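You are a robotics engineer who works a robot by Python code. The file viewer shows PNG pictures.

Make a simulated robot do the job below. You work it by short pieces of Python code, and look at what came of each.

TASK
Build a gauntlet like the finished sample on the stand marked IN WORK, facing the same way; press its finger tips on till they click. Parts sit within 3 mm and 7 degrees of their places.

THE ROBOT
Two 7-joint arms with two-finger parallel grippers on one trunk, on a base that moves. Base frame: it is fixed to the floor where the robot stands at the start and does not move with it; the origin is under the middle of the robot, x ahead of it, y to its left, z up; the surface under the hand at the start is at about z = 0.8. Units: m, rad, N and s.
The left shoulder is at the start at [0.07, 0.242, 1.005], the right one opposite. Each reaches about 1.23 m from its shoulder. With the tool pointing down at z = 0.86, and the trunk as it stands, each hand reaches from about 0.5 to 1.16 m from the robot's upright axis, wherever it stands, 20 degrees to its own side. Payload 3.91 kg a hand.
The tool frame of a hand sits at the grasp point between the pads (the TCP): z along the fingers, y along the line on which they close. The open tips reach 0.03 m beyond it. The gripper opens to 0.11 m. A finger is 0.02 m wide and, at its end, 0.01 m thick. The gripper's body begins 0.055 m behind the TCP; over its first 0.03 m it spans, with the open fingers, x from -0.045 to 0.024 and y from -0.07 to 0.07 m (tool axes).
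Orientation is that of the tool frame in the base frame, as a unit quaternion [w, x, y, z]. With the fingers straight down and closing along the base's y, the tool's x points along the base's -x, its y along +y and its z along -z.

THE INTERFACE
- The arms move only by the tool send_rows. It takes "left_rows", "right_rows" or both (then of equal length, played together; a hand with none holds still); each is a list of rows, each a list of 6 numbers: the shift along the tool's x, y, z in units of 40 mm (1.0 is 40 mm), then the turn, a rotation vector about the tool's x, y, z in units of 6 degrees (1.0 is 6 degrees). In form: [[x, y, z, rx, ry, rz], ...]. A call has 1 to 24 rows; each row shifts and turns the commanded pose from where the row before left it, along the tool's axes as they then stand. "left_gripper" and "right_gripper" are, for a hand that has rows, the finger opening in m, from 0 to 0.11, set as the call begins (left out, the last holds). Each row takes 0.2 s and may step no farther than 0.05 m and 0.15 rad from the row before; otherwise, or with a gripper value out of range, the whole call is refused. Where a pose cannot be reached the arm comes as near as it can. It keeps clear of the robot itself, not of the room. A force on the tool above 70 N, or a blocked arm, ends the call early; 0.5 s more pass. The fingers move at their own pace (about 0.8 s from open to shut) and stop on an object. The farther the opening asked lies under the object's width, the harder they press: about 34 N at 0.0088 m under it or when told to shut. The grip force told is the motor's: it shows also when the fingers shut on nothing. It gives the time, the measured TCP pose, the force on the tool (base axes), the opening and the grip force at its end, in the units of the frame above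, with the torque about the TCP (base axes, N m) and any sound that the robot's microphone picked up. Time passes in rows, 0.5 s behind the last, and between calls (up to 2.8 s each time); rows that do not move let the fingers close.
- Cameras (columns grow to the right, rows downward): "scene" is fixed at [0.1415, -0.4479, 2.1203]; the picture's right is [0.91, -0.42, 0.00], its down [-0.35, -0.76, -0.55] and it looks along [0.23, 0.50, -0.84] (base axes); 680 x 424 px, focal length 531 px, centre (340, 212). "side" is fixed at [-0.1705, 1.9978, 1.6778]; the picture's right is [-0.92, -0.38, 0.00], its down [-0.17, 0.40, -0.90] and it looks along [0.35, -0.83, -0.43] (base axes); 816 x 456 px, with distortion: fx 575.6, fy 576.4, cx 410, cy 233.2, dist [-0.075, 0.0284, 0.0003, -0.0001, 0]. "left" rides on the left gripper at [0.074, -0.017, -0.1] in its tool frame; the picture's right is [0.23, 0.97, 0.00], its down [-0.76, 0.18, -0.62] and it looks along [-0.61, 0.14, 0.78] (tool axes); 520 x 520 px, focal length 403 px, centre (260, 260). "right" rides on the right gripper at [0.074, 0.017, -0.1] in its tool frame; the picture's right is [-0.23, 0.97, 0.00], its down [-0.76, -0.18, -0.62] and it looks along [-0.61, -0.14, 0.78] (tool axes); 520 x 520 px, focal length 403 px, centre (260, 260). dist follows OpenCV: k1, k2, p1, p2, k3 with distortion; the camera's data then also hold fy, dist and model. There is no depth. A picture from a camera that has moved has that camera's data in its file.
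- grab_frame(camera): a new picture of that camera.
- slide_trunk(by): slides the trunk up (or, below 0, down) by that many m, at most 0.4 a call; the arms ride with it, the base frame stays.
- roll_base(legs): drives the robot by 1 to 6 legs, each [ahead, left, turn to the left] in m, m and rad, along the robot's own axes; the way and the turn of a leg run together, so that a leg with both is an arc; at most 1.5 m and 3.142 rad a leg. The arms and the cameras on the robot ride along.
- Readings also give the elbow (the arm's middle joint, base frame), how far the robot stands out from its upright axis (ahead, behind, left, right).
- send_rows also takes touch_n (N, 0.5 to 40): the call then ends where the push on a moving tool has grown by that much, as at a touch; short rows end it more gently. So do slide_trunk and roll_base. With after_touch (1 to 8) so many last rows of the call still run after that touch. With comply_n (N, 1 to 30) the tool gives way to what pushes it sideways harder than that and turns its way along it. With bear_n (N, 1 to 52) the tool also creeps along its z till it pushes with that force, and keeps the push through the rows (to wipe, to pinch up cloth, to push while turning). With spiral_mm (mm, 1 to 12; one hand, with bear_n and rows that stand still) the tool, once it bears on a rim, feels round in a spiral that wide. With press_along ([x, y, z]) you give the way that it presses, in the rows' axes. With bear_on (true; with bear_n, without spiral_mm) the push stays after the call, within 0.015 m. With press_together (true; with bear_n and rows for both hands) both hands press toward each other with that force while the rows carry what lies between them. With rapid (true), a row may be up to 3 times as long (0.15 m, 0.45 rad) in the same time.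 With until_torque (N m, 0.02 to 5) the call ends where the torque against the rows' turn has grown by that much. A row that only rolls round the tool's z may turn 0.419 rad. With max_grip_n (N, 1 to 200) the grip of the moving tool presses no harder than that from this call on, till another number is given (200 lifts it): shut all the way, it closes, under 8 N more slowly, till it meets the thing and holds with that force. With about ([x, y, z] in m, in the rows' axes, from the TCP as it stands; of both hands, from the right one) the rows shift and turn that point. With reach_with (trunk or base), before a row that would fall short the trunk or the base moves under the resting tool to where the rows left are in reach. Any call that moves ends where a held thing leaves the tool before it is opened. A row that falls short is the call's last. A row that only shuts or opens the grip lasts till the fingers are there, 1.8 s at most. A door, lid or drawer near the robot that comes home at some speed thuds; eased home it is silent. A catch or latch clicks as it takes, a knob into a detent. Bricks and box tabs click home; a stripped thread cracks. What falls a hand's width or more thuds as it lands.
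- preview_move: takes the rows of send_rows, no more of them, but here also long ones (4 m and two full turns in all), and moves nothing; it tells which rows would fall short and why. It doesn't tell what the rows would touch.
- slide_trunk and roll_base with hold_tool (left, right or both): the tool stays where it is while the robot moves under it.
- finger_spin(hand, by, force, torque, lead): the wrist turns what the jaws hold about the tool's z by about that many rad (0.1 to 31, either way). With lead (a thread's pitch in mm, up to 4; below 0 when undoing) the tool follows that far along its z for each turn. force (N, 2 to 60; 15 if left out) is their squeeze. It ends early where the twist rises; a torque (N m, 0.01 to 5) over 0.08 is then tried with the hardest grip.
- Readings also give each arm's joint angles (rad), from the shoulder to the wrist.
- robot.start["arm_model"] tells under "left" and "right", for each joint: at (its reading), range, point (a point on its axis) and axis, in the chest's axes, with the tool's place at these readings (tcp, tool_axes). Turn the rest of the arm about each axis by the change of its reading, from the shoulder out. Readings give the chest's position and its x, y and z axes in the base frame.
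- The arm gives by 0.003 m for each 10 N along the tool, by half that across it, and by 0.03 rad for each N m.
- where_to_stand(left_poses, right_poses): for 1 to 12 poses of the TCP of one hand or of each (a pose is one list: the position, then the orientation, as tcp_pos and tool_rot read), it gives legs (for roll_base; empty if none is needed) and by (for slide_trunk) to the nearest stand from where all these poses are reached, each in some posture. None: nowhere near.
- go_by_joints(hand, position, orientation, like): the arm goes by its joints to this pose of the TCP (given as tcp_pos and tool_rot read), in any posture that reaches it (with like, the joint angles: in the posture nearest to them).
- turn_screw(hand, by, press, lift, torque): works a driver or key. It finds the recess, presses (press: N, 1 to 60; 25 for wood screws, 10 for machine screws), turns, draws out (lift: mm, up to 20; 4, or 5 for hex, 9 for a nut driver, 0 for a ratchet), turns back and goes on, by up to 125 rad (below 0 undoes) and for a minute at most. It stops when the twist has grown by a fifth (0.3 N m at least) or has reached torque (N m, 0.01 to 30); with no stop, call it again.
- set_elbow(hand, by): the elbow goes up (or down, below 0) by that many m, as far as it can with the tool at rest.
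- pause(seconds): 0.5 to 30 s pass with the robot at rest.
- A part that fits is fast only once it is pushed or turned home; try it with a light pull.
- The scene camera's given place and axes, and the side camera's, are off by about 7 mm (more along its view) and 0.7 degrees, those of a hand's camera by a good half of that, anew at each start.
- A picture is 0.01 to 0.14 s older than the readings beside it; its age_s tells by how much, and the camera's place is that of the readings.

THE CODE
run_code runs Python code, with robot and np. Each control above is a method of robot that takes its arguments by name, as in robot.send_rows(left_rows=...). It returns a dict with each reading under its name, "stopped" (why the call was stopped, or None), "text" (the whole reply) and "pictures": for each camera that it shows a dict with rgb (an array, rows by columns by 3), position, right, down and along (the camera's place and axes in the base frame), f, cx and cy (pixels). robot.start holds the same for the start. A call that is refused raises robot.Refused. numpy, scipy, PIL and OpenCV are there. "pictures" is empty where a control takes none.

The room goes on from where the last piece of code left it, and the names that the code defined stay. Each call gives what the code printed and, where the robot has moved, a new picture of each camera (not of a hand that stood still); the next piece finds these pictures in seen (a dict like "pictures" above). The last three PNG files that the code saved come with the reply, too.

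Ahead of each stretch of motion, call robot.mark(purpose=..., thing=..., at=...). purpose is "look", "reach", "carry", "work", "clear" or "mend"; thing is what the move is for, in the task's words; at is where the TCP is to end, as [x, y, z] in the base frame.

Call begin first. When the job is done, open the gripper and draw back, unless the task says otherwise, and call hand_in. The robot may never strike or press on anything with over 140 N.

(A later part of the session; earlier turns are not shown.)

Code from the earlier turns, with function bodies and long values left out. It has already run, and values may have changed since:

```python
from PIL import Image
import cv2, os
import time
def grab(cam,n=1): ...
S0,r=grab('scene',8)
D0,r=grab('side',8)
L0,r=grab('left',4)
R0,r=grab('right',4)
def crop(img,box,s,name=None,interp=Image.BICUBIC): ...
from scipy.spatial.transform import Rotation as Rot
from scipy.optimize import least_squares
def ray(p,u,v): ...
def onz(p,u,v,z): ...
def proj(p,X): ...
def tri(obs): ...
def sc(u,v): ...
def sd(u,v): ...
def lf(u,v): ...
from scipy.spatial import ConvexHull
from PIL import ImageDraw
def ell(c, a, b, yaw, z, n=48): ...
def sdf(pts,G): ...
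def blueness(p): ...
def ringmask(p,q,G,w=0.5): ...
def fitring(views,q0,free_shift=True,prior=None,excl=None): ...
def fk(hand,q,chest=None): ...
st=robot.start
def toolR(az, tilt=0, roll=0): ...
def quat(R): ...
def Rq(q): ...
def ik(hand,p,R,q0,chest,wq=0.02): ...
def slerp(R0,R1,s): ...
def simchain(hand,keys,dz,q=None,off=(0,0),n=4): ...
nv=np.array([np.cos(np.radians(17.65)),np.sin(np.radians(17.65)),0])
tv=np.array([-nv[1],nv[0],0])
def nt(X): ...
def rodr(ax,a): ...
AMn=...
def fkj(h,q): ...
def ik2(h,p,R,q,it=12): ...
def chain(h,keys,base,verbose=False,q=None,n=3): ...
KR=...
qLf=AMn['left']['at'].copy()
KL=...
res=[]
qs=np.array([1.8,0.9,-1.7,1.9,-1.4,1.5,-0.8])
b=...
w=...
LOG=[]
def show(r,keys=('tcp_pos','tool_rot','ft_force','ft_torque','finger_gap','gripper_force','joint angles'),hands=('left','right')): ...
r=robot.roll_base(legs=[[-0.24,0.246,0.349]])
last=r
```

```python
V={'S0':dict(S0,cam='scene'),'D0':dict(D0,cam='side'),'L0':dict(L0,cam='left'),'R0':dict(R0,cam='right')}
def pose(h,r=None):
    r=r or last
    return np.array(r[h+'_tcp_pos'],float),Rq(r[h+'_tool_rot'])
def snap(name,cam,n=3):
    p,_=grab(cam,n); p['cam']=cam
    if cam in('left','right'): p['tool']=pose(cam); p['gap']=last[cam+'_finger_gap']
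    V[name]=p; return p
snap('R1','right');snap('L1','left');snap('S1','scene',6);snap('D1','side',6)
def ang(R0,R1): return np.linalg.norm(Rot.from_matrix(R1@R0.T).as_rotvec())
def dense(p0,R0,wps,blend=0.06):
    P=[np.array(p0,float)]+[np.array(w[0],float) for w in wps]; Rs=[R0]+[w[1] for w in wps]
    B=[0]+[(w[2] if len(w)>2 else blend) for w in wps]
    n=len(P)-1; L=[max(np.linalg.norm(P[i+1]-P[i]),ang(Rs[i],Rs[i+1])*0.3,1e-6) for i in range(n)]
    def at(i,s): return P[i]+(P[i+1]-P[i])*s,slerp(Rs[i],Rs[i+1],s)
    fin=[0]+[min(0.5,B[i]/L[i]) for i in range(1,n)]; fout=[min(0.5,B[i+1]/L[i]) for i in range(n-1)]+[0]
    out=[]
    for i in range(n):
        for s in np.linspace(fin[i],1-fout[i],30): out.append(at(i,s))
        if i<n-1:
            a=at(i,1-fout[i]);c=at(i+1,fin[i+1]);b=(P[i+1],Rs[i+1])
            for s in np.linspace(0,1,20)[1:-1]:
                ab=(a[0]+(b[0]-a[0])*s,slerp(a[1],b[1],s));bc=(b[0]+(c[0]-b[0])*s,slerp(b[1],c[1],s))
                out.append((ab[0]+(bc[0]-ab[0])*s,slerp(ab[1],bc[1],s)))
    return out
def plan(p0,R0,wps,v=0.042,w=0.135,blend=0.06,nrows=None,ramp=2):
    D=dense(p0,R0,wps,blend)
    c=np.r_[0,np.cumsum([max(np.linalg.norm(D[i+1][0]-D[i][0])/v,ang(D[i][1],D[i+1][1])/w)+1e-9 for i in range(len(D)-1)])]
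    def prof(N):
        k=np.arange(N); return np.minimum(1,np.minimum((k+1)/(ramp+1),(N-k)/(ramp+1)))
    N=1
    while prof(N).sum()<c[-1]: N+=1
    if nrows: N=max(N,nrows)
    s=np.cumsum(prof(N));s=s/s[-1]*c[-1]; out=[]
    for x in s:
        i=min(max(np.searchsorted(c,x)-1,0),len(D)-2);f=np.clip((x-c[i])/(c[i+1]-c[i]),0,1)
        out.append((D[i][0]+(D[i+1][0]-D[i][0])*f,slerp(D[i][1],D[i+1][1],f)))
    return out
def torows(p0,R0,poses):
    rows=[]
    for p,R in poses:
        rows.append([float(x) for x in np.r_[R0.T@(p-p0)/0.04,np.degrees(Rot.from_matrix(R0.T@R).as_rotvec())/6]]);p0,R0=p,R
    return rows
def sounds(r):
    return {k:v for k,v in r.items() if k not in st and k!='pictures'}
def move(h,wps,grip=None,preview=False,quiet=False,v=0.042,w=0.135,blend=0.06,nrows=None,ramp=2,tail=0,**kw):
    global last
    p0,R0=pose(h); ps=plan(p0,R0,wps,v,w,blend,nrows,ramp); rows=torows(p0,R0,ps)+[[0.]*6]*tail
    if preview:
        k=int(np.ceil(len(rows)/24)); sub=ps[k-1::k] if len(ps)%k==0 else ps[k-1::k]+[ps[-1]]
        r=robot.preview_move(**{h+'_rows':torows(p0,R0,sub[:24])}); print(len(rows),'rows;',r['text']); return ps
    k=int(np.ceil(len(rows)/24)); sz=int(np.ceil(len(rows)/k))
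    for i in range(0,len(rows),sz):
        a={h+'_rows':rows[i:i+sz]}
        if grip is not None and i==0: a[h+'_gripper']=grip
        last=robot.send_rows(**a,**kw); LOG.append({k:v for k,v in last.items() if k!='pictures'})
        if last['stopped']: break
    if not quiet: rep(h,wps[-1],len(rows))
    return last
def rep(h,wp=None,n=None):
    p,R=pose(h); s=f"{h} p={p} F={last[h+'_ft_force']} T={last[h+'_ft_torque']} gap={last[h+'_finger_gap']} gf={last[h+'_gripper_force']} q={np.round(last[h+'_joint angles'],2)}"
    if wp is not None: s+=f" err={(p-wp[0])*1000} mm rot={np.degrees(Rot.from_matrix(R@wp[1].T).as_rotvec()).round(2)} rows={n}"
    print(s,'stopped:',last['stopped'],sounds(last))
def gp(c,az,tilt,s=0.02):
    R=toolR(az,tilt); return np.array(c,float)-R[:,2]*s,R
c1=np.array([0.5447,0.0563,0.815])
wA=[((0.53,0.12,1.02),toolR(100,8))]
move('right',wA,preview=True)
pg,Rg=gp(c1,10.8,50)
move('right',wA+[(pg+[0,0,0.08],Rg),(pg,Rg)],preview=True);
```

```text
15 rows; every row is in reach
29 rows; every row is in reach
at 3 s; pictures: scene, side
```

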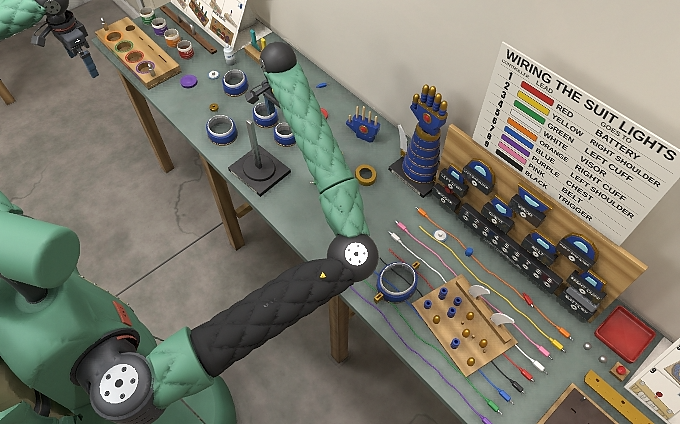

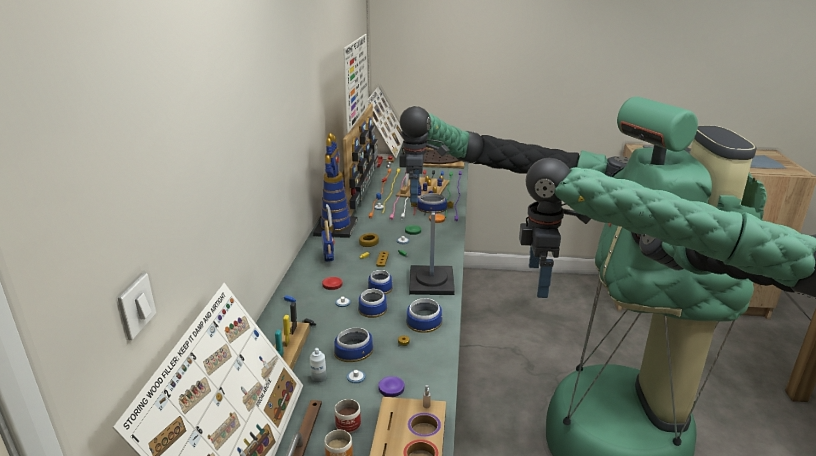

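```python
robot.mark(purpose='reach',thing='largest forearm ring (with the fin sockets)',at=[float(x) for x in pg])
move('right',wA)
snap('R2','right')
crop(V['R2'],(0,0,520,390),2.4,'a.png');
```

```text
right p=[0.5292 0.1204 1.023 ] F=[0.7, -0.4, 1.1] T=[-0.01, 0.0, -0.02] gap=0.11 gf=0.1 q=[ 1.84  1.06 -1.5   1.83 -1.29  1.71 -0.59] err=[-0.8  0.4  3. ] mm rot=[-0.35  0.07  0.18] rows=15 stopped: None {"right joints allow a turn about the tool's z of": [3.665, -2.443]}
at 7 s; pictures: scene, right, side, a.png
```

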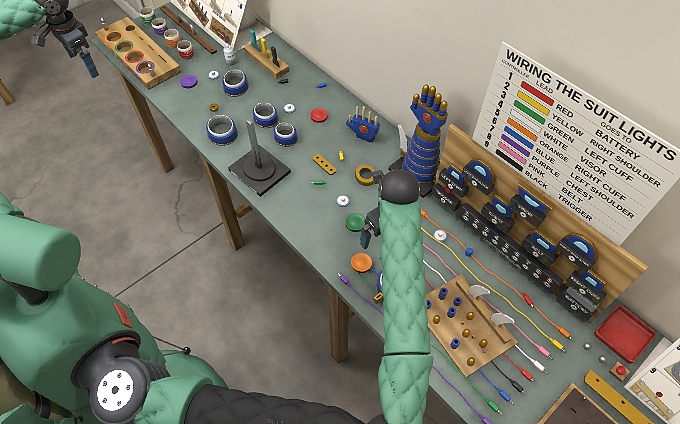

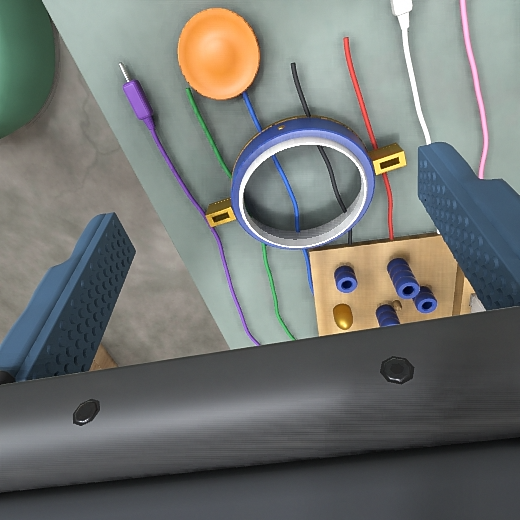

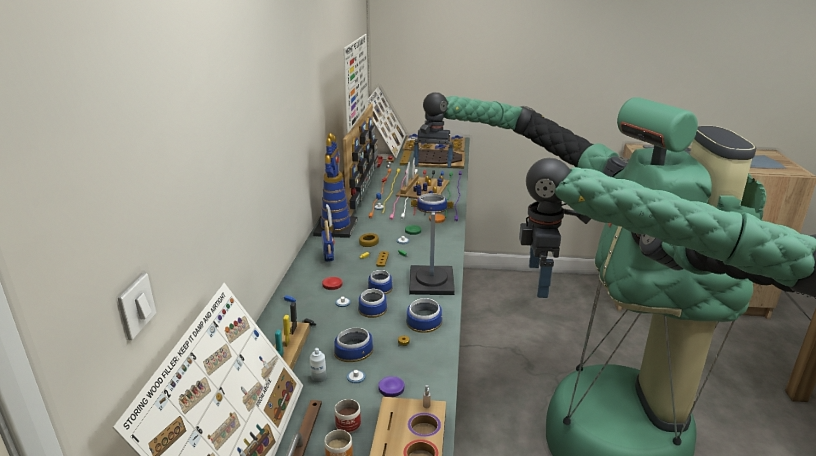

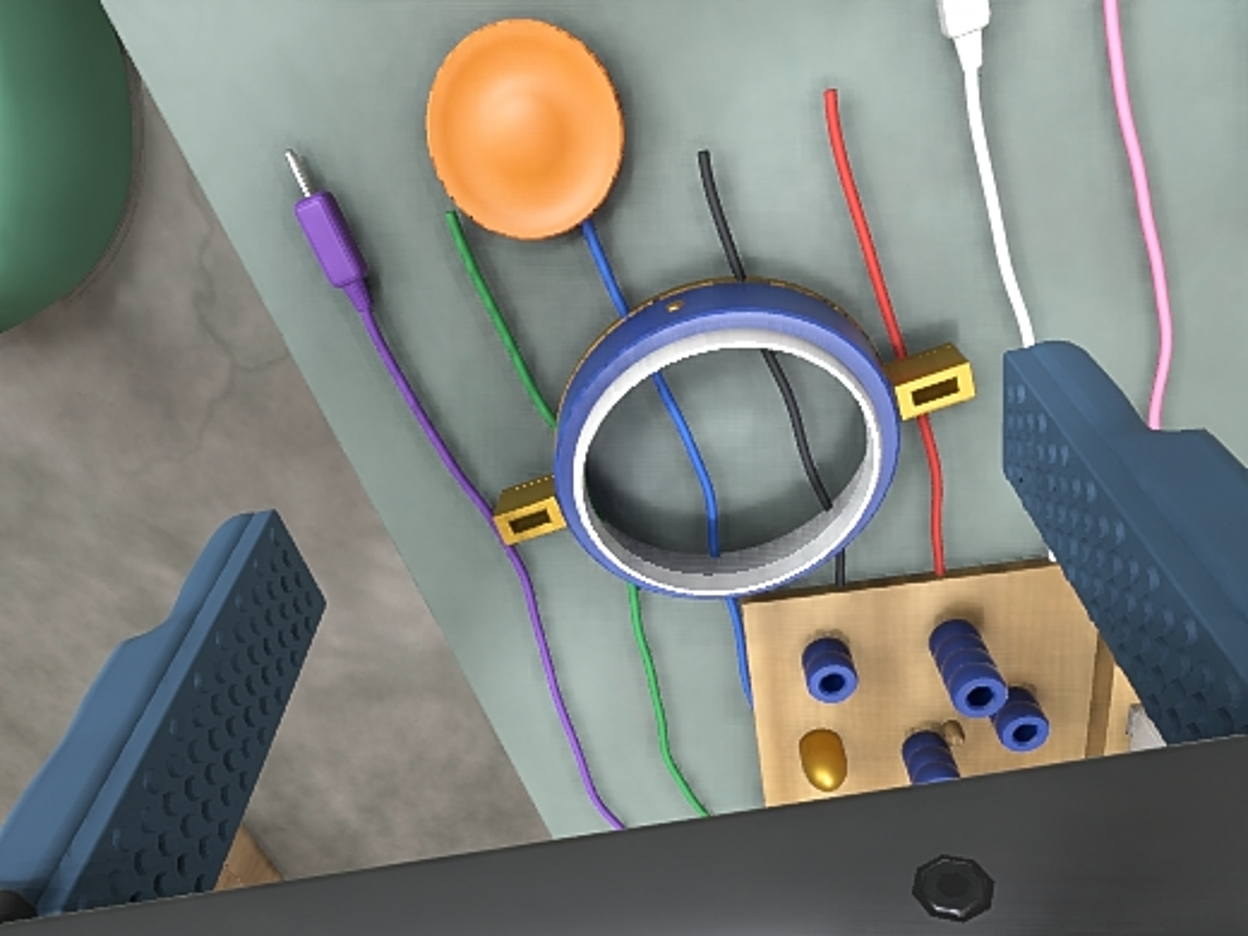

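```python
p=V['R2']
for z in (0.832,0.838):
    print(onz(p,727/2.4,464/2.4,z))
a=onz(p,531/2.4,522/2.4,0.82);b=onz(p,935/2.4,391/2.4,0.82);print(a,b,(a+b)/2,np.linalg.norm(a-b),np.degrees(np.arctan2(*(b-a)[1::-1])))
print(tri([(p,531/2.4,522/2.4),(S0,365+95/7,250+327/7)]),tri([(p,935/2.4,391/2.4),(S0,365+356/7,250+105/7)]))
```

```text
[0.5533 0.0619 0.832 ]
[0.5529 0.0643 0.838 ]
[0.4847 0.038  0.82  ] [0.6215 0.0797 0.82  ] [0.5531 0.0589 0.82  ] 0.1430109776843218 16.94025874381568
(array([0.4811, 0.0374, 0.8154]), [array([-3.4, -1.5]), array([ 1.2, -0. ])]) (array([0.6182, 0.0795, 0.8169]), [array([-5.2, -0.8]), array([ 1.3, -0.6])])
at 7 s; pictures: none, as the robot has not moved
```

```python
pg,Rg=gp([0.551,0.058,0.815],17,50)
move('right',[(pg+[0,0,0.07],Rg)])
snap('R3','right');snap('S3','scene',3);snap('D3','side',3)
crop(V['R3'],(0,0,520,390),2.4,'a.png');crop(V['D3'],(380,120,520,240),7,'b.png');
```

```text
right p=[0.535  0.0539 0.8979] F=[0.3, -0.5, 0.3] T=[-0.04, -0.01, -0.03] gap=0.11 gf=0.1 q=[ 1.61  1.38 -1.57  2.24 -2.29  1.1   1.1 ] err=[-1.3486  0.3794  0.0442] mm rot=[ 0.24  0.07 -0.39] rows=14 stopped: None {"right joints allow a turn about the tool's z of": [1.92, -4.189]}
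at 10 s; pictures: scene, right, side, a.png, b.png
```

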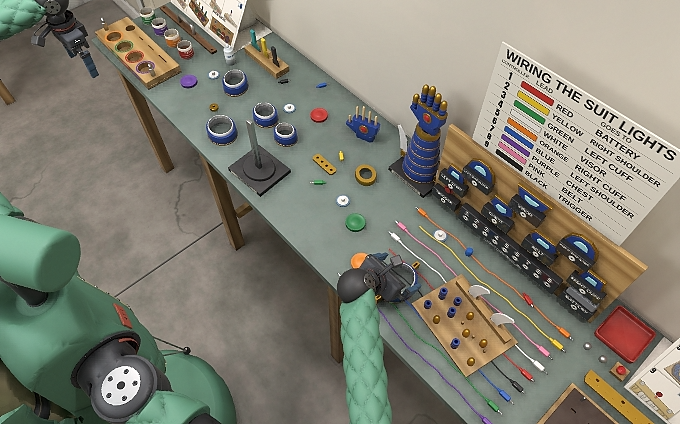

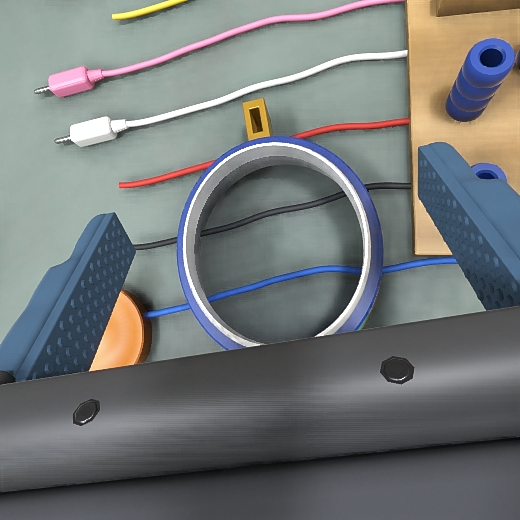

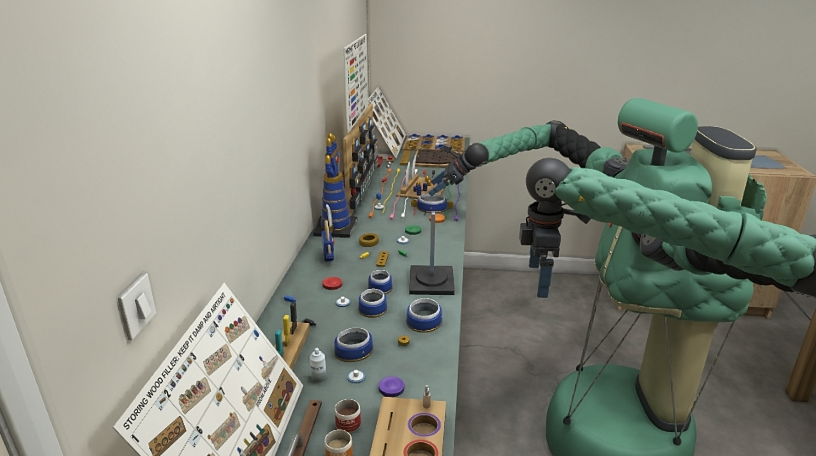

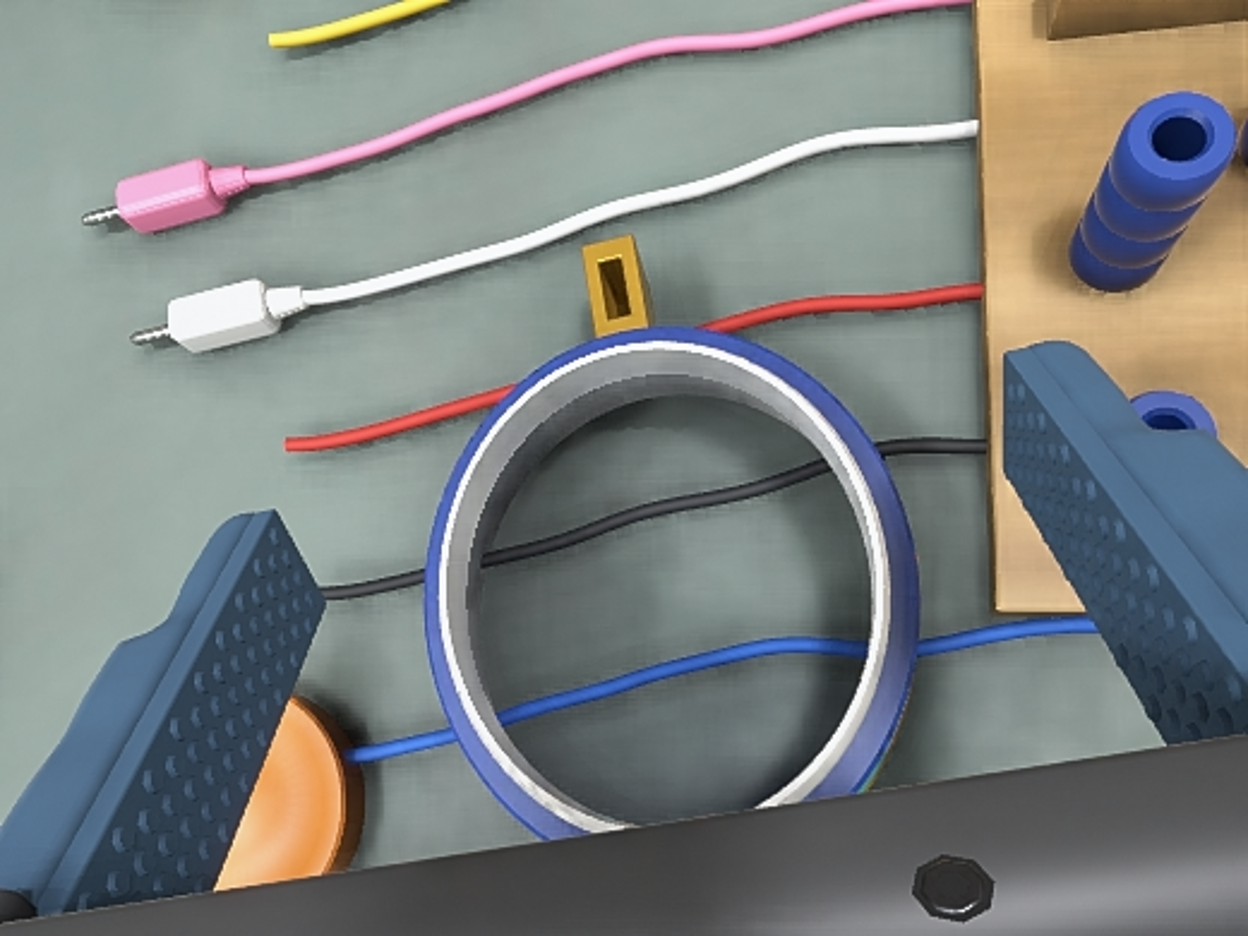

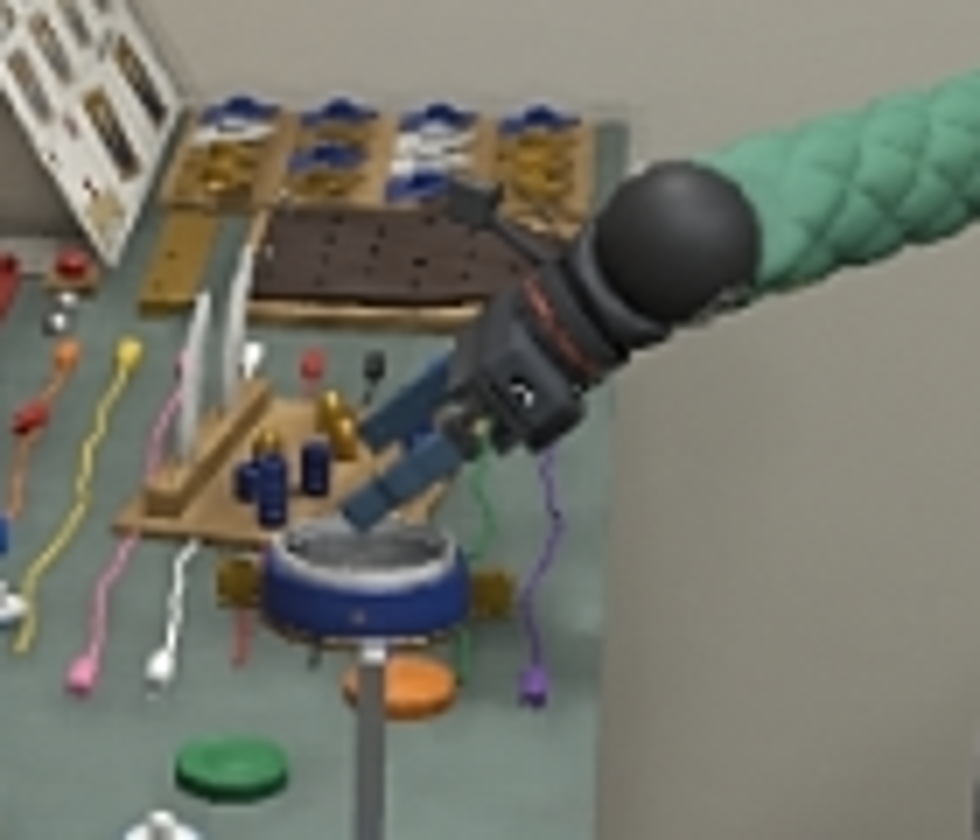

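```python
crop(V['R1'],(0,0,520,390),2.4,'a.png');crop(V['L0'],(0,0,520,390),2.4,'b.png');crop(V['L1'],(0,100,520,390),2.4,'c.png')
for k in('R3','L0'):
    p=V[k]; tp,tR=p['tool'] if 'tool' in p else pose('left',st)
    print(k,proj(p,np.array([[.01,-.055,.03],[-.01,-.055,.03],[.01,.055,.03],[-.01,.055,.03]])@tR.T+tp)*2.4)
    print(tR.T@(p['position']-tp),tR.T@p['right'],tR.T@p['down'],tR.T@p['along'])
V['L0']['tool']=pose('left',st);V['R0']['tool']=pose('right',st)
```

```text
R3 [[257.3573 497.4896]
 [311.7798 597.9083]
 [986.4369 343.6778]
 [986.2487 467.575 ]]
[ 0.0732  0.0183 -0.0994] [-0.226   0.9742  0.0018] [-0.762  -0.1755 -0.6233] [-0.6069 -0.1423  0.7819]
L0 [[244.272  344.4837]
 [245.5986 467.7399]
 [972.1561 499.641 ]
 [919.0185 599.4635]]
[ 0.0743 -0.0157 -0.0997] [0.2282 0.9736 0.    ] [-0.7611  0.1784 -0.6236] [-0.6071  0.1422  0.7818]
at 10 s; pictures: a.png, b.png, c.png
```

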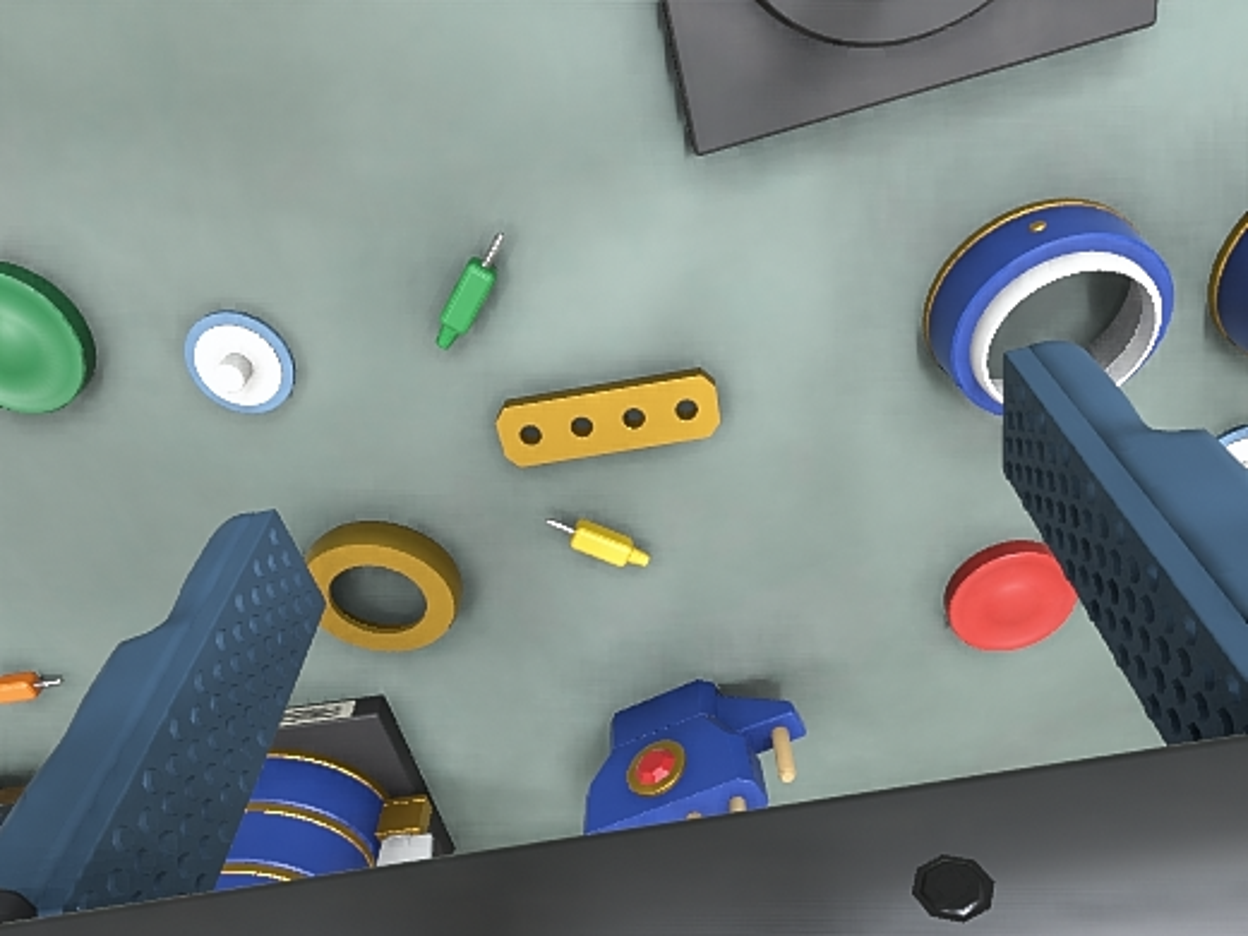

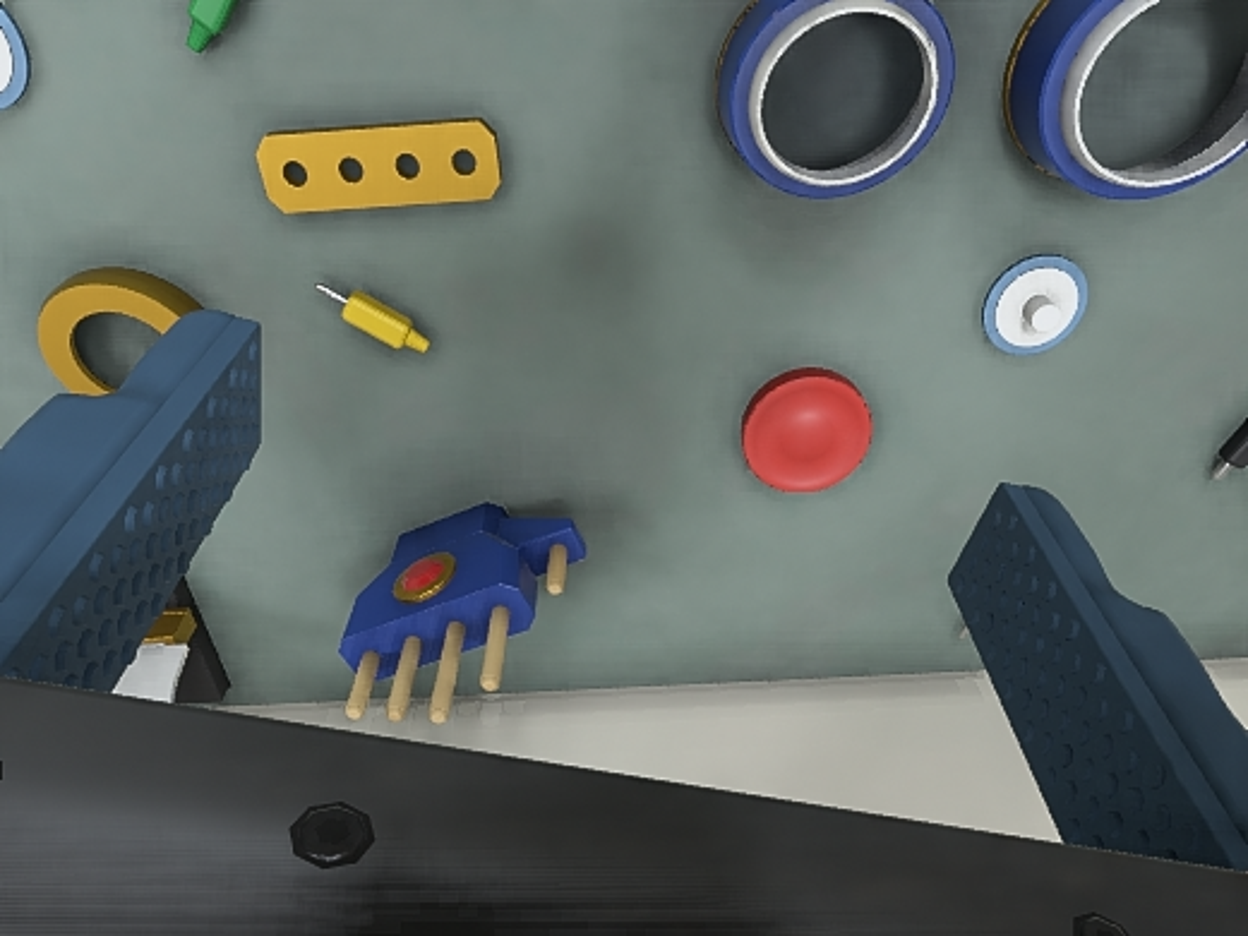

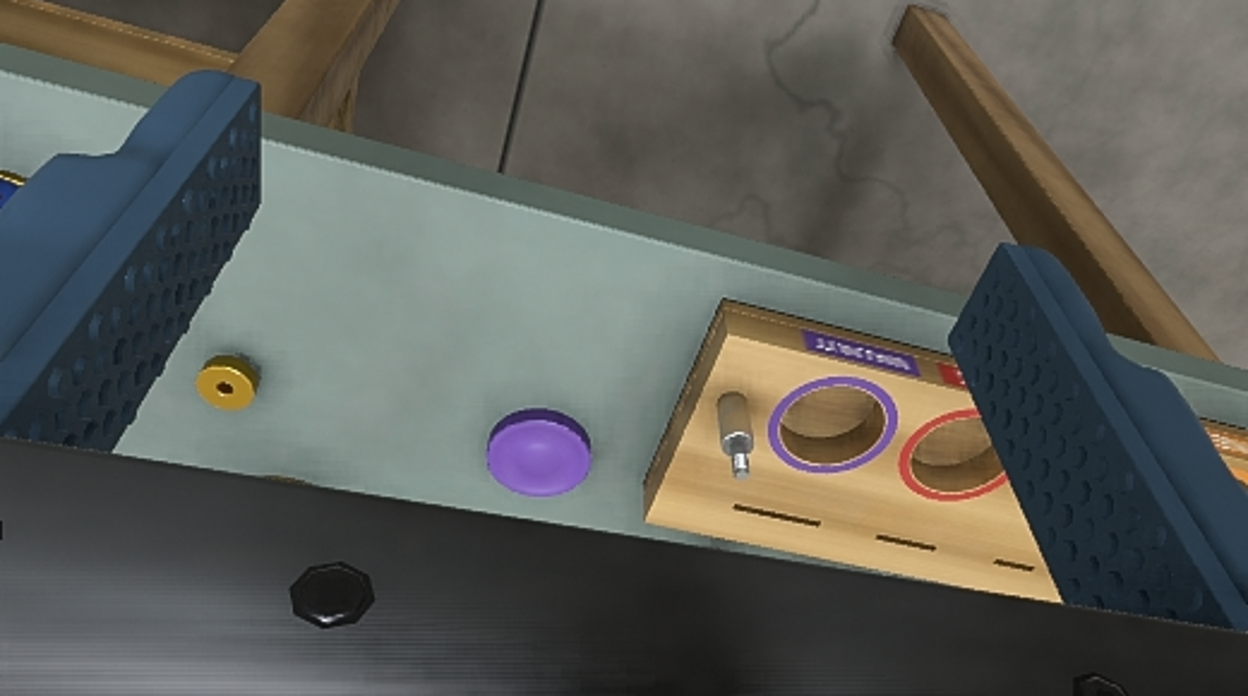

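```python
for k,p in V.items():
    if 'tool' in p:
        tp,tR=p['tool'];print(k,tR.T@(p['position']-tp),tR.T@p['right'],tR.T@p['along'], p['position'])
print(last['pictures']['right']['position'],seen['right']['position'],V['R3']['position'])
for i in range(3):
    p,_=grab('right');print(p['position'],p['along'])
r=robot.preview_move(right_rows=[[0,0,0,0,0,0]]);print(r)
```

```text
L0 [ 0.0743 -0.0157 -0.0997] [0.2282 0.9736 0.    ] [-0.6071  0.1422  0.7818] [0.4244 0.5975 1.2088]
R0 [ 0.0734  0.0172 -0.0986] [-0.2291  0.9734  0.0009] [-0.6078 -0.1439  0.7809] [0.7042 0.0758 1.1728]
R1 [ 0.0707  0.0193 -0.1012] [-0.2293  0.9734  0.0017] [-0.6055 -0.144   0.7827] [0.3602 0.5152 1.1728]
L1 [ 0.0759 -0.0166 -0.1009] [0.229  0.9734 0.0001] [-0.6066  0.1426  0.7821] [-0.0822  0.908   1.2092]
R2 [ 0.0734  0.0163 -0.1003] [-0.2296  0.9733 -0.0019] [-0.6056 -0.1414  0.7831] [0.535  0.1817 1.1322]
R3 [ 0.0732  0.0183 -0.0994] [-0.226   0.9742  0.0018] [-0.6069 -0.1423  0.7819] [0.5125 0.0276 1.0178]
Traceback (most recent call last):
  File "code18", line 5, in <module>
    print(last['pictures']['right']['position'],seen['right']['position'],V['R3']['position'])
          ~~~~~~~~~~~~~~~~^^^^^^^^^
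KeyError: 'right'
at 10 s; pictures: none, as the robot has not moved
```

```python
def mount_nom(h):
    s=1 if h=='right' else -1
    al=np.array([-0.6066,-0.1427*s,0.7821]);al/=np.linalg.norm(al)
    ri=np.array([-0.2290*s,0.9734,0]);ri-=al*(ri@al);ri/=np.linalg.norm(ri)
    return np.array([0.074,0.0174*s,-0.1]),np.c_[ri,np.cross(al,ri),al]
def camR(p):
    M=np.c_[p['right'],p['down'],p['along']];U,_,Vt=np.linalg.svd(M);return U@Vt
def fused(p):
    mp,mR=mount_nom(p['cam']);Rc=camR(p)@mR.T;pc=p['position']-Rc@mp
    tp,tR=p['tool'];return (pc+tp)/2,slerp(Rc,tR,0.5)
CAL={c:np.zeros(6) for c in('left','right','scene','side')}
DV={}
def rv(v): return cv2.Rodrigues(np.array(v,float))[0]
def mount(h,c=None):
    c=CAL[h] if c is None else c;mp,mR=mount_nom(h);return mp+c[:3],rv(c[3:])@mR
def withpose(p,pos,M):
    q=dict(p);q.update(position=pos,right=M[:,0],down=M[:,1],along=M[:,2]);return q
def toolpose(k,d=None):
    p=V[k]
    if 'fused' not in p: p['fused']=fused(p)
    d=DV.get(k,np.zeros(6)) if d is None else d
    return p['fused'][0]+d[:3],rv(d[3:])@p['fused'][1]
def C(k,c=None,d=None):
    p=V[k];cam=p['cam'];c=CAL[cam] if c is None else c
    if cam in('scene','side'): return withpose(p,p['position']+c[:3],rv(c[3:])@camR(p))
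    tp,tR=toolpose(k,d);mp,mR=mount(cam,c);return withpose(p,tp+tR@mp,tR@mR)
def Ct(k,c=None):
    mp,mR=mount(V[k]['cam'],c);return withpose(V[k],mp,mR)
OBS={}
def ob(name,view,u,v,s=2.4,o=(0,0),sig=0.6): OBS.setdefault(name,{})[view]=(o[0]+u/s,o[1]+v/s,sig)
def osc(n,u,v,sig=0.5): ob(n,'S0',u,v,4,(170,40),sig)
def osd(n,u,v,sig=0.5): ob(n,'D0',u,v,4,(290,110),sig)
def osb(n,u,v,sig=0.5): ob(n,'S0',u,v,4,(320,180),sig)
def osc7(n,u,v,sig=0.4): ob(n,'S0',u,v,7,(365,250),sig)
for n,a,b in[('redend',(831,90),(286,445)),('sockA',(968,362),(583,247)),('sockB',(975,398),(633,235)),('trayc',(743,603),(998,610)),('slvL',(978,695),(1178,137)),('slotc',(934.5,392),(613.5,288))]:
    ob(n,'R2',*a);ob(n,'R3',*b)
osb('redend',277,276);osc7('trayc',328,373);osc7('slvL',553,284);osc7('slotc',356,105);osd('redend',498,421,0.8)
ob('slotn','R2',531,522);osc7('slotn',95,327)
ob('blackend','R2',703,152);osc7('blackend',106,56)
ob('orange','R2',526,130,sig=1);osb('orange',167,327);osd('orange',588,430)
ob('slvS1','R2',833,681);osc7('slvS1',441,373);ob('slvS2','R2',1024,731);osc7('slvS2',652,351)
for n,a,b in[('h1',(530.5,434),(294.5,173)),('h2',(581.5,426),(350.5,169.5)),('h3',(633.5,418),(407,165.5)),('h4',(686.5,409.5),(463.5,162)),('ytip',(547,521),(317,287)),('yend',(647,561),(427,347)),('gend',(442,346),(195,48)),('thumbtop',(788,774),(556,587)),('jewel',(656,768),(424,576))]:
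    ob(n,'R1',*a);ob(n,'L0',*b)
osc('h1',646,519);osc('h2',627,502);osc('h3',609,486);osc('h4',591,470);osc('thumbtop',720,302);osc('jewel',772,358,0.8);osc('gend',625,570)
ob('bob1','R1',232,376);osc('bob1',692,637);osd('bob1',452,507)
ob('bob2','L0',1045,318);osc('bob2',478,264);osd('bob2',211,751)
ob('red','L0',807,435,sig=1);ob('red','R1',1012,602,sig=1.5);osc('red',596,297);osd('red',169,688)
ob('stC','R1',698,152);osc('stC',483,522);osd('stC',483,623)
ob('stD','R1',1155,22);osd('stD',479,720)
osc('stA',234,515);osd('stA',657,722);osc('stB',362,612);osd('stB',655,625)
ob('purple','L1',539,456,2.4,(0,100),1);osc('purple',75,161);osd('purple',406,1098)
ob('brass','L1',225,388,2.4,(0,100));osc('brass',175,264);osd('brass',455,915)
osc('posttop',316,327);osd('posttop',573,412)
ob('midtop','L0',438,716);osc('midtop',774,267)
ob('smid','S0',520,105,9,(375,75));ob('smid','D0',203,65,8,(305,125))
ob('sfin','S0',217,455,9,(375,75));ob('sfin','D0',176,638,8,(305,125))
FOBS=[('R3',(1,-1),(273,510)),('R3',(-1,-1),(326,602)),('R3',(1,1),(1004,352)),('R3',(-1,1),(1004,472)),
      ('L0',(1,-1),(261,323)),('L0',(-1,-1),(261,441)),('L0',(1,1),(1000,483)),('L0',(-1,1),(948,582))]
V['L0']['gap']=0.11
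FG=np.array([0.01,0.03,0.0]);PTS={};PRI=[]
def BA(verbose=True):
    global FG
    names=[n for n in OBS if len(OBS[n])>=2]
    hv=sorted({k for n in names for k in OBS[n] if V[k]['cam'] in('left','right')}); cams=list(CAL)
    X0=[tri([(C(k),*o[:2]) for k,o in OBS[n].items()])[0] for n in names]
    x0=np.r_[np.concatenate([CAL[c] for c in cams]),np.concatenate([DV.get(k,np.zeros(6)) for k in hv]),FG,np.ravel(X0)]
    nv_=24+6*len(hv); byv={}
    for i,n in enumerate(names):
        for k,o in OBS[n].items(): byv.setdefault(k,[]).append((i,*o))
    byv={k:np.array(a) for k,a in byv.items()}
    def res(x,det=False):
        cal={c:x[6*i:6*i+6] for i,c in enumerate(cams)};dv={k:x[24+6*i:30+6*i] for i,k in enumerate(hv)};fg=x[nv_:nv_+3];X=x[nv_+3:].reshape(-1,3);r=[];D={}
        for k,a in byv.items():
            e=(proj(C(k,cal[V[k]['cam']],dv.get(k)),X[a[:,0].astype(int)])-a[:,1:3]);r.append((e/a[:,3:4]).ravel());D[k]=e
        for k,(sx,sy),uv in FOBS:
            e=proj(Ct(k,cal[V[k]['cam']]),[sx*fg[0],sy*(V[k]['gap']/2+fg[2]),fg[1]])[0]-np.array(uv)/2.4;r.append(e/0.6);D[(k,sx,sy)]=e
        for c in cams: r.append(cal[c]/(np.r_[[.003]*3,[.005]*3] if c in('left','right') else np.r_[[.007]*3,[.01]*3]))
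        for k in hv: r.append(dv[k]/np.r_[[.0007]*3,[.0015]*3]/(2 if k in('R1','L1') else 1))
        r.append((fg-[.01,.03,0])/[.0005,.0007,.0005])
        Pd=dict(zip(names,X))
        for f in PRI: r.append(np.atleast_1d(f(Pd)))
        return D if det else np.concatenate(r)
    s=least_squares(res,x0,x_scale=0.001,loss='soft_l1',f_scale=2,max_nfev=30);x=s.x
    for i,c in enumerate(cams): CAL[c]=x[6*i:6*i+6]
    for i,k in enumerate(hv): DV[k]=x[24+6*i:30+6*i]
    FG=x[nv_:nv_+3];PTS.update(zip(names,x[nv_+3:].reshape(-1,3)))
    if verbose:
        cov=np.linalg.inv(s.jac.T@s.jac);sd_=np.sqrt(np.diag(cov))
        for i,c in enumerate(cams): print(c,(CAL[c][:3]*1e3).round(1),np.degrees(CAL[c][3:]).round(2),'+-',(sd_[6*i:6*i+3]*1e3).round(1),np.degrees(sd_[6*i+3:6*i+6]).round(2))
        print('FG',FG,'cost',s.cost)
        D=res(x,True)
        for k,e in D.items():
            if k in byv:
                print(k,'rms',np.sqrt((e**2).mean()).round(2),(DV[k][:3]*1e3).round(1) if k in DV else '',[(names[int(byv[k][j,0])],e[j].round(1)) for j in range(len(e)) if np.abs(e[j]).max()>1.2])
            elif np.abs(e).max()>0.8: print(k,e)
BA()
for n in PTS: print(n,PTS[n])
```

```text
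left [-3.8 -1.   0.2] [ 0.   -0.14 -0.07] +- [0.8 0.6 1.1] [0.2  0.21 0.13]
right [ 1.3 -0.6  0.9] [ 0.18 -0.21  0.16] +- [0.8 0.6 1. ] [0.18 0.19 0.13]
scene [2.2 1.7 1.9] [ 0.25 -0.02 -0.39] +- [5.5 4.2 5.2] [0.18 0.22 0.13]
side [-1.2 -3.9 -3.6] [-0.24  0.23  0.43] +- [5.2 5.4 6.2] [0.19 0.29 0.15]
FG [0.0095 0.0297 0.0003] cost 22.99677924677389
R2 rms 0.19 [0.1 0.1 0.4] []
R3 rms 0.14 [-0.   0.  -0.5] []
S0 rms 0.25  []
D0 rms 0.37  [('stB', array([-1.5, -0.3]))]
R1 rms 0.16 [-0.7 -0.7  0.9] []
L0 rms 0.14 [ 0.1  0.  -0.1] []
L1 rms 0.35 [0.1 0.4 0. ] []
('R3', -1, 1) [-0.2496 -0.8433]
redend [0.5838 0.167  0.8048]
sockA [0.6275 0.0906 0.8264]
sockB [0.6306 0.0794 0.8271]
trayc [ 0.5592 -0.0061  0.806 ]
slvL [ 0.6403 -0.0235  0.8466]
slotc [0.6177 0.0819 0.8272]
slotn [0.4838 0.041  0.8259]
blackend [0.546  0.1524 0.8049]
orange [0.4932 0.1616 0.8081]
slvS1 [ 0.5923 -0.0302  0.8255]
slvS2 [ 0.6678 -0.0563  0.8255]
h1 [0.5519 0.4932 0.8079]
h2 [0.5455 0.5142 0.8084]
h3 [0.5392 0.5352 0.8084]
h4 [0.5329 0.5562 0.8083]
ytip [0.5958 0.5027 0.8052]
yend [0.611  0.5502 0.8065]
gend [0.5179 0.4566 0.8063]
thumbtop [0.6787 0.6236 0.8688]
jewel [0.6979 0.5655 0.8535]
bob1 [0.5373 0.3748 0.8132]
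bob2 [0.5356 0.8    0.814 ]
red [0.6128 0.725  0.8073]
stC [0.4362 0.5449 0.8092]
stD [0.3812 0.6827 0.8119]
stA [0.2626 0.6323 0.8106]
stB [0.3161 0.4995 0.8126]
purple [0.2605 1.0716 0.8086]
brass [0.3024 0.9075 0.8144]
posttop [0.3482 0.5922 1.0227]
midtop [0.7047 0.5848 0.9329]
smid [0.7969 0.3842 1.1503]
sfin [0.7698 0.4728 0.9303]
at 10 s; pictures: none, as the robot has not moved
```

```python
from scipy.ndimage import map_coordinates, gaussian_filter
def gripmask(k,pad=4):
    p=V[k];H,W=p['rgb'].shape[:2];m=np.zeros((H,W),np.uint8)
    if p['cam'] not in('left','right'): return m
    poly=[(0,381),(520,304),(520,520),(0,520)] if p['cam']=='right' else [(0,281),(520,361),(520,520),(0,520)]
    cv2.fillPoly(m,[np.array(poly,np.int32)],1)
    c=Ct(k);g=p['gap']/2
    for s in(-1,1):
        for (z0,z1,th) in((0.0,0.03,0.0115),(-0.06,0.002,0.019)):
            P=np.array([[x,s*(g+y),z] for x in(-.01,.01) for y in(0,th) for z in(z0,z1)])
            cv2.fillConvexPoly(m,cv2.convexHull(proj(c,P).astype(np.int32)),1)
    return cv2.dilate(m,np.ones((2*pad+1,)*2,np.uint8))
def samp(img,U): return map_coordinates(img,[U[...,1]-.5,U[...,0]-.5],order=1,mode='nearest')
def xf(ps,P):
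    # ps: x,y,z,yaw,tx,ty
    return P@(rv([ps[4],ps[5],0])@rv([0,0,ps[3]])).T+ps[:3]
def ringpts(sh):
    a,b,tap,h,li,lt,H=sh
    A=np.r_[ell((0,0),a,b,0,0.003,90),ell((0,0),a-tap,b-tap,0,h,90)]
    B=np.r_[ell((0,0),a-li,b-li,0,h,90),ell((0,0),a-lt,b-lt,0,H,90)]
    return A,B
def hullsamples(U,step=3):
    h=U[ConvexHull(U).vertices];h=np.r_[h,h[:1]];d=np.r_[0,np.cumsum(np.linalg.norm(np.diff(h,axis=0),axis=1))]
    s=np.arange(0,d[-1],step);P=np.c_[np.interp(s,d,h[:,0]),np.interp(s,d,h[:,1])]
    T=np.roll(P,-1,0)-np.roll(P,1,0);T/=np.linalg.norm(T,axis=1)[:,None];return P,np.c_[T[:,1],-T[:,0]]
def findedges(feat,mask,P,N,rng,sign,thr):
    t=np.arange(-rng,rng+.01,.25);U=P[:,None]+t[None,:,None]*N[:,None]
    f=samp(feat,U);from scipy.ndimage import gaussian_filter1d
    g=gaussian_filter1d(f,2.5,axis=1,order=1,mode='nearest')*4*sign
    j=(g*(1-0.3*(t/rng)**2)).argmax(1);i=np.arange(len(P));H,W=feat.shape
    E=U[i,j];ok=(g[i,j]>thr)&(j>0)&(j<len(t)-1)&(samp(mask.astype(float),E)<.01)&(E[:,0]>2)&(E[:,1]>2)&(E[:,0]<W-2)&(E[:,1]<H-2)
    return E[ok]
def bluefeat(p):
    a=p['avg'].astype(float);return (a[...,2]-np.maximum(a[...,0],a[...,1]))/80
def fitring2(views,ps0,sh0,psig,ssig,rngs=(10,5,3,2.5),draw=None,cams=None,zoom=2):
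    x0=np.r_[ps0,sh0];sig=np.r_[psig,ssig];x=x0.copy();cams=cams or {k:C(k) for k in views}
    F={k:(bluefeat(V[k]),gripmask(k)) for k in views}
    for rng in rngs:
        E={}
        A,B=ringpts(x[6:])
        for k in views:
            UA,UB=proj(cams[k],xf(x[:6],A)),proj(cams[k],xf(x[:6],B))
            P,N=hullsamples(UA);ok=sdf(UB,P)>1.5;ea=findedges(*F[k],P[ok],N[ok],rng,-1,0.1)
            P,N=hullsamples(UB);ok=sdf(UA,P)<-1.5;eb=findedges(*F[k],P[ok],N[ok],rng,1,0.1)
            E[k]=(ea,eb)
        def res(x):
            A,B=ringpts(x[6:]);A=xf(x[:6],A);B=xf(x[:6],B);r=[]
            for k in views: r+=[sdf(proj(cams[k],A),E[k][0]),sdf(proj(cams[k],B),E[k][1])]
            return np.r_[np.concatenate(r),(x-x0)/sig*2]
        s=least_squares(res,x,x_scale=np.r_[[.001]*3,[.02]*3,[.001]*7],loss='soft_l1',f_scale=0.7,max_nfev=15);x=s.x
    r=s.fun[:-13];print('fit',x[:3],'yaw %.1f tilt'%np.degrees(x[3]),np.degrees(x[4:6]).round(1),'shape',(x[6:]*1e3).round(1),'n',len(r),'med',np.median(np.abs(r)).round(2))
    if draw:
        ims=[]
        A,B=ringpts(x[6:])
        for k in views:
            UA,UB=proj(cams[k],xf(x[:6],A)),proj(cams[k],xf(x[:6],B))
            ims.append(overlay(k,[hullsamples(UA,6)[0],hullsamples(UB,6)[0]],zoom=zoom))
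        hcat(ims).save(draw)
    return x[:6],x[6:]
def overlay(k,sets,box=None,zoom=2,mar=20,size=None):
    U=np.concatenate(sets);H,W=V[k]['rgb'].shape[:2]
    if box is None: box=np.r_[np.maximum(U.min(0)-mar,0),np.minimum(U.max(0)+mar,[W,H])].astype(int)
    if size: zoom=size/max(box[2]-box[0],box[3]-box[1])
    im=crop(V[k],box,zoom);d=ImageDraw.Draw(im)
    for S,col in zip(sets,['red','yellow','lime','magenta','cyan','white']*5):
        for u,v in (S-box[:2])*zoom: d.rectangle([u-.5,v-.5,u+.5,v+.5],fill=col)
    return im
def hcat(ims):
    o=Image.new('RGB',(sum(i.width for i in ims),max(i.height for i in ims)));x=0
    for i in ims: o.paste(i,(x,0));x+=i.width
    return o
ZT=0.803
ps,sh=fitring2(['R2','R3'],np.array([0.5507,0.0615,ZT,np.radians(107),0,0]),np.array([.055,.05,.001,.031,.006,.007,.040]),[.01,.01,.002,.2,.002,.002],[.003,.003,.002,.003,.003,.003,.004],draw='a.png',zoom=2.5)
RP={'r1':ps};RS={'r1':sh}
```

```text
fit [0.5507 0.0617 0.8012] yaw 106.4 tilt [-0.1  0. ] shape [57.8 51.1  1.6 32.   7.4  7.8 38.6] n 611 med 0.25
at 10 s; pictures: a.png
```

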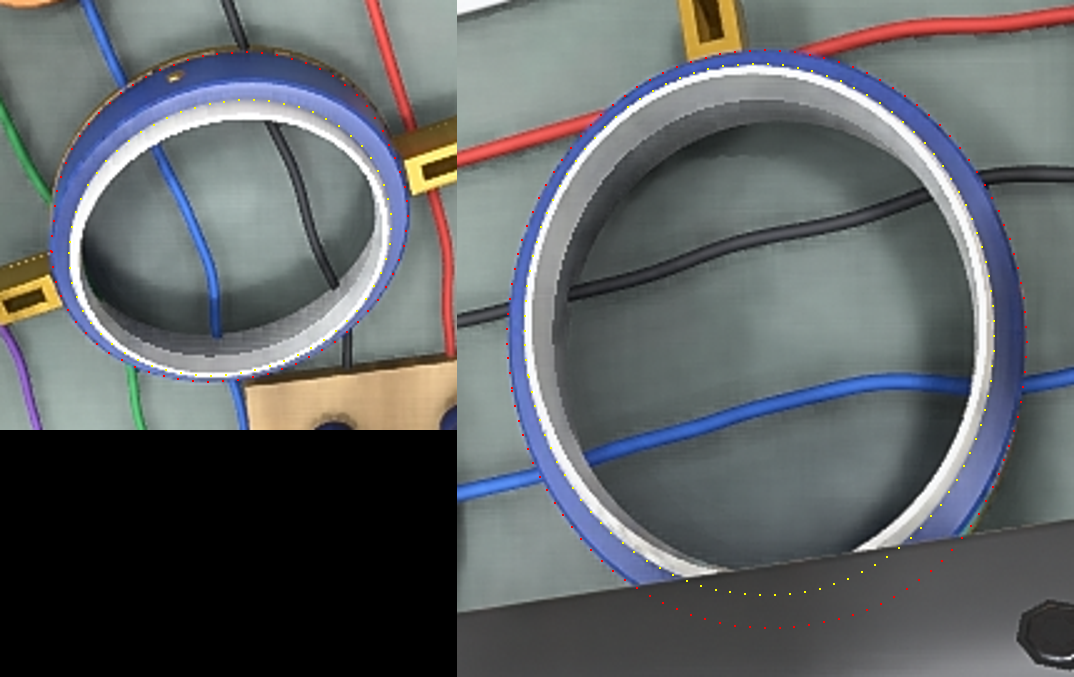

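```python
B={'right':toolpose('R3'),'left':toolpose('L1')}
def move(h,wps,grip=None,preview=False,quiet=False,v=0.042,w=0.135,blend=0.06,nrows=None,ramp=2,tail=0,head=0,**kw):
    global last
    p0,R0=B[h]; ps=plan(p0,R0,wps,v,w,blend,nrows,ramp); rows=[[0.]*6]*head+torows(p0,R0,ps)+[[0.]*6]*tail
    if preview:
        k=int(np.ceil(len(ps)/24)); sub=ps[k-1::k] if len(ps)%k==0 else ps[k-1::k]+[ps[-1]]
        r=robot.preview_move(**{h+'_rows':torows(p0,R0,sub[:24])}); print(len(rows),'rows;',r['text']); return ps
    k=int(np.ceil(len(rows)/24)); sz=int(np.ceil(len(rows)/k))
    for i in range(0,len(rows),sz):
        a={h+'_rows':rows[i:i+sz]}
        if grip is not None and i==0: a[h+'_gripper']=grip
        last=robot.send_rows(**a,**kw); LOG.append({k:v for k,v in last.items() if k!='pictures'})
        if last['stopped']: break
    B[h]=(np.array(wps[-1][0],float),wps[-1][1]) if not(last['stopped'] or 'comply_n' in kw or 'bear_n' in kw) else pose(h)
    if not quiet: rep(h,wps[-1],len(rows))
    return last
def sounds(r):
    return {k:v for k,v in r.items() if k not in st and k!='pictures' and 'joints allow' not in k}
def gripper(h,g,n=1,**kw):
    global last
    last=robot.send_rows(**{h+'_rows':[[0.]*6]*n,h+'_gripper':g},**kw);LOG.append({k:v for k,v in last.items() if k!='pictures'});rep(h,B[h])
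def look(name,h,n=3):
    snap(name,h,n);B[h]=toolpose(name)
def mark(purpose,thing,at): robot.mark(purpose=purpose,thing=thing,at=[round(float(x),4) for x in at])
pg,Rg=gp([0.5507,0.0617,0.8225],16.7,50)
mark('reach','largest forearm ring (with the fin sockets)',pg)
move('right',[(pg+[0,0,0.04],Rg,0.02),(pg,Rg)],v=0.016)
if not last['stopped'] and np.linalg.norm(last['right_ft_force'])<4:
    gripper('right',0.0,max_grip_n=22)
look('R4','right')
crop(V['R4'],(0,0,520,390),2,'a.png');
```

```text
right p=[0.536  0.0569 0.8369] F=[-0.5, 0.1, -0.5] T=[0.0, 0.03, 0.03] gap=0.11 gf=0.0 q=[ 1.52  1.37 -1.6   2.24 -2.41  1.05  1.17] err=[-0.0253 -0.3974  1.5442] mm rot=[0.19 0.06 0.01] rows=6 stopped: None {}
right p=[0.5359 0.0567 0.8366] F=[0.7, 0.1, 1.3] T=[0.0, -0.03, -0.01] gap=0.1018 gf=20.1 q=[ 1.52  1.37 -1.59  2.24 -2.41  1.05  1.17] err=[-0.1253 -0.5974  1.2442] mm rot=[0.18 0.16 0.02] rows=None stopped: None {'left_mean force': [0.04, 0.13, 0.12], 'right_mean force': [0.15, 0.31, 0.43]}
at 13 s; pictures: scene, right, side, a.png
```

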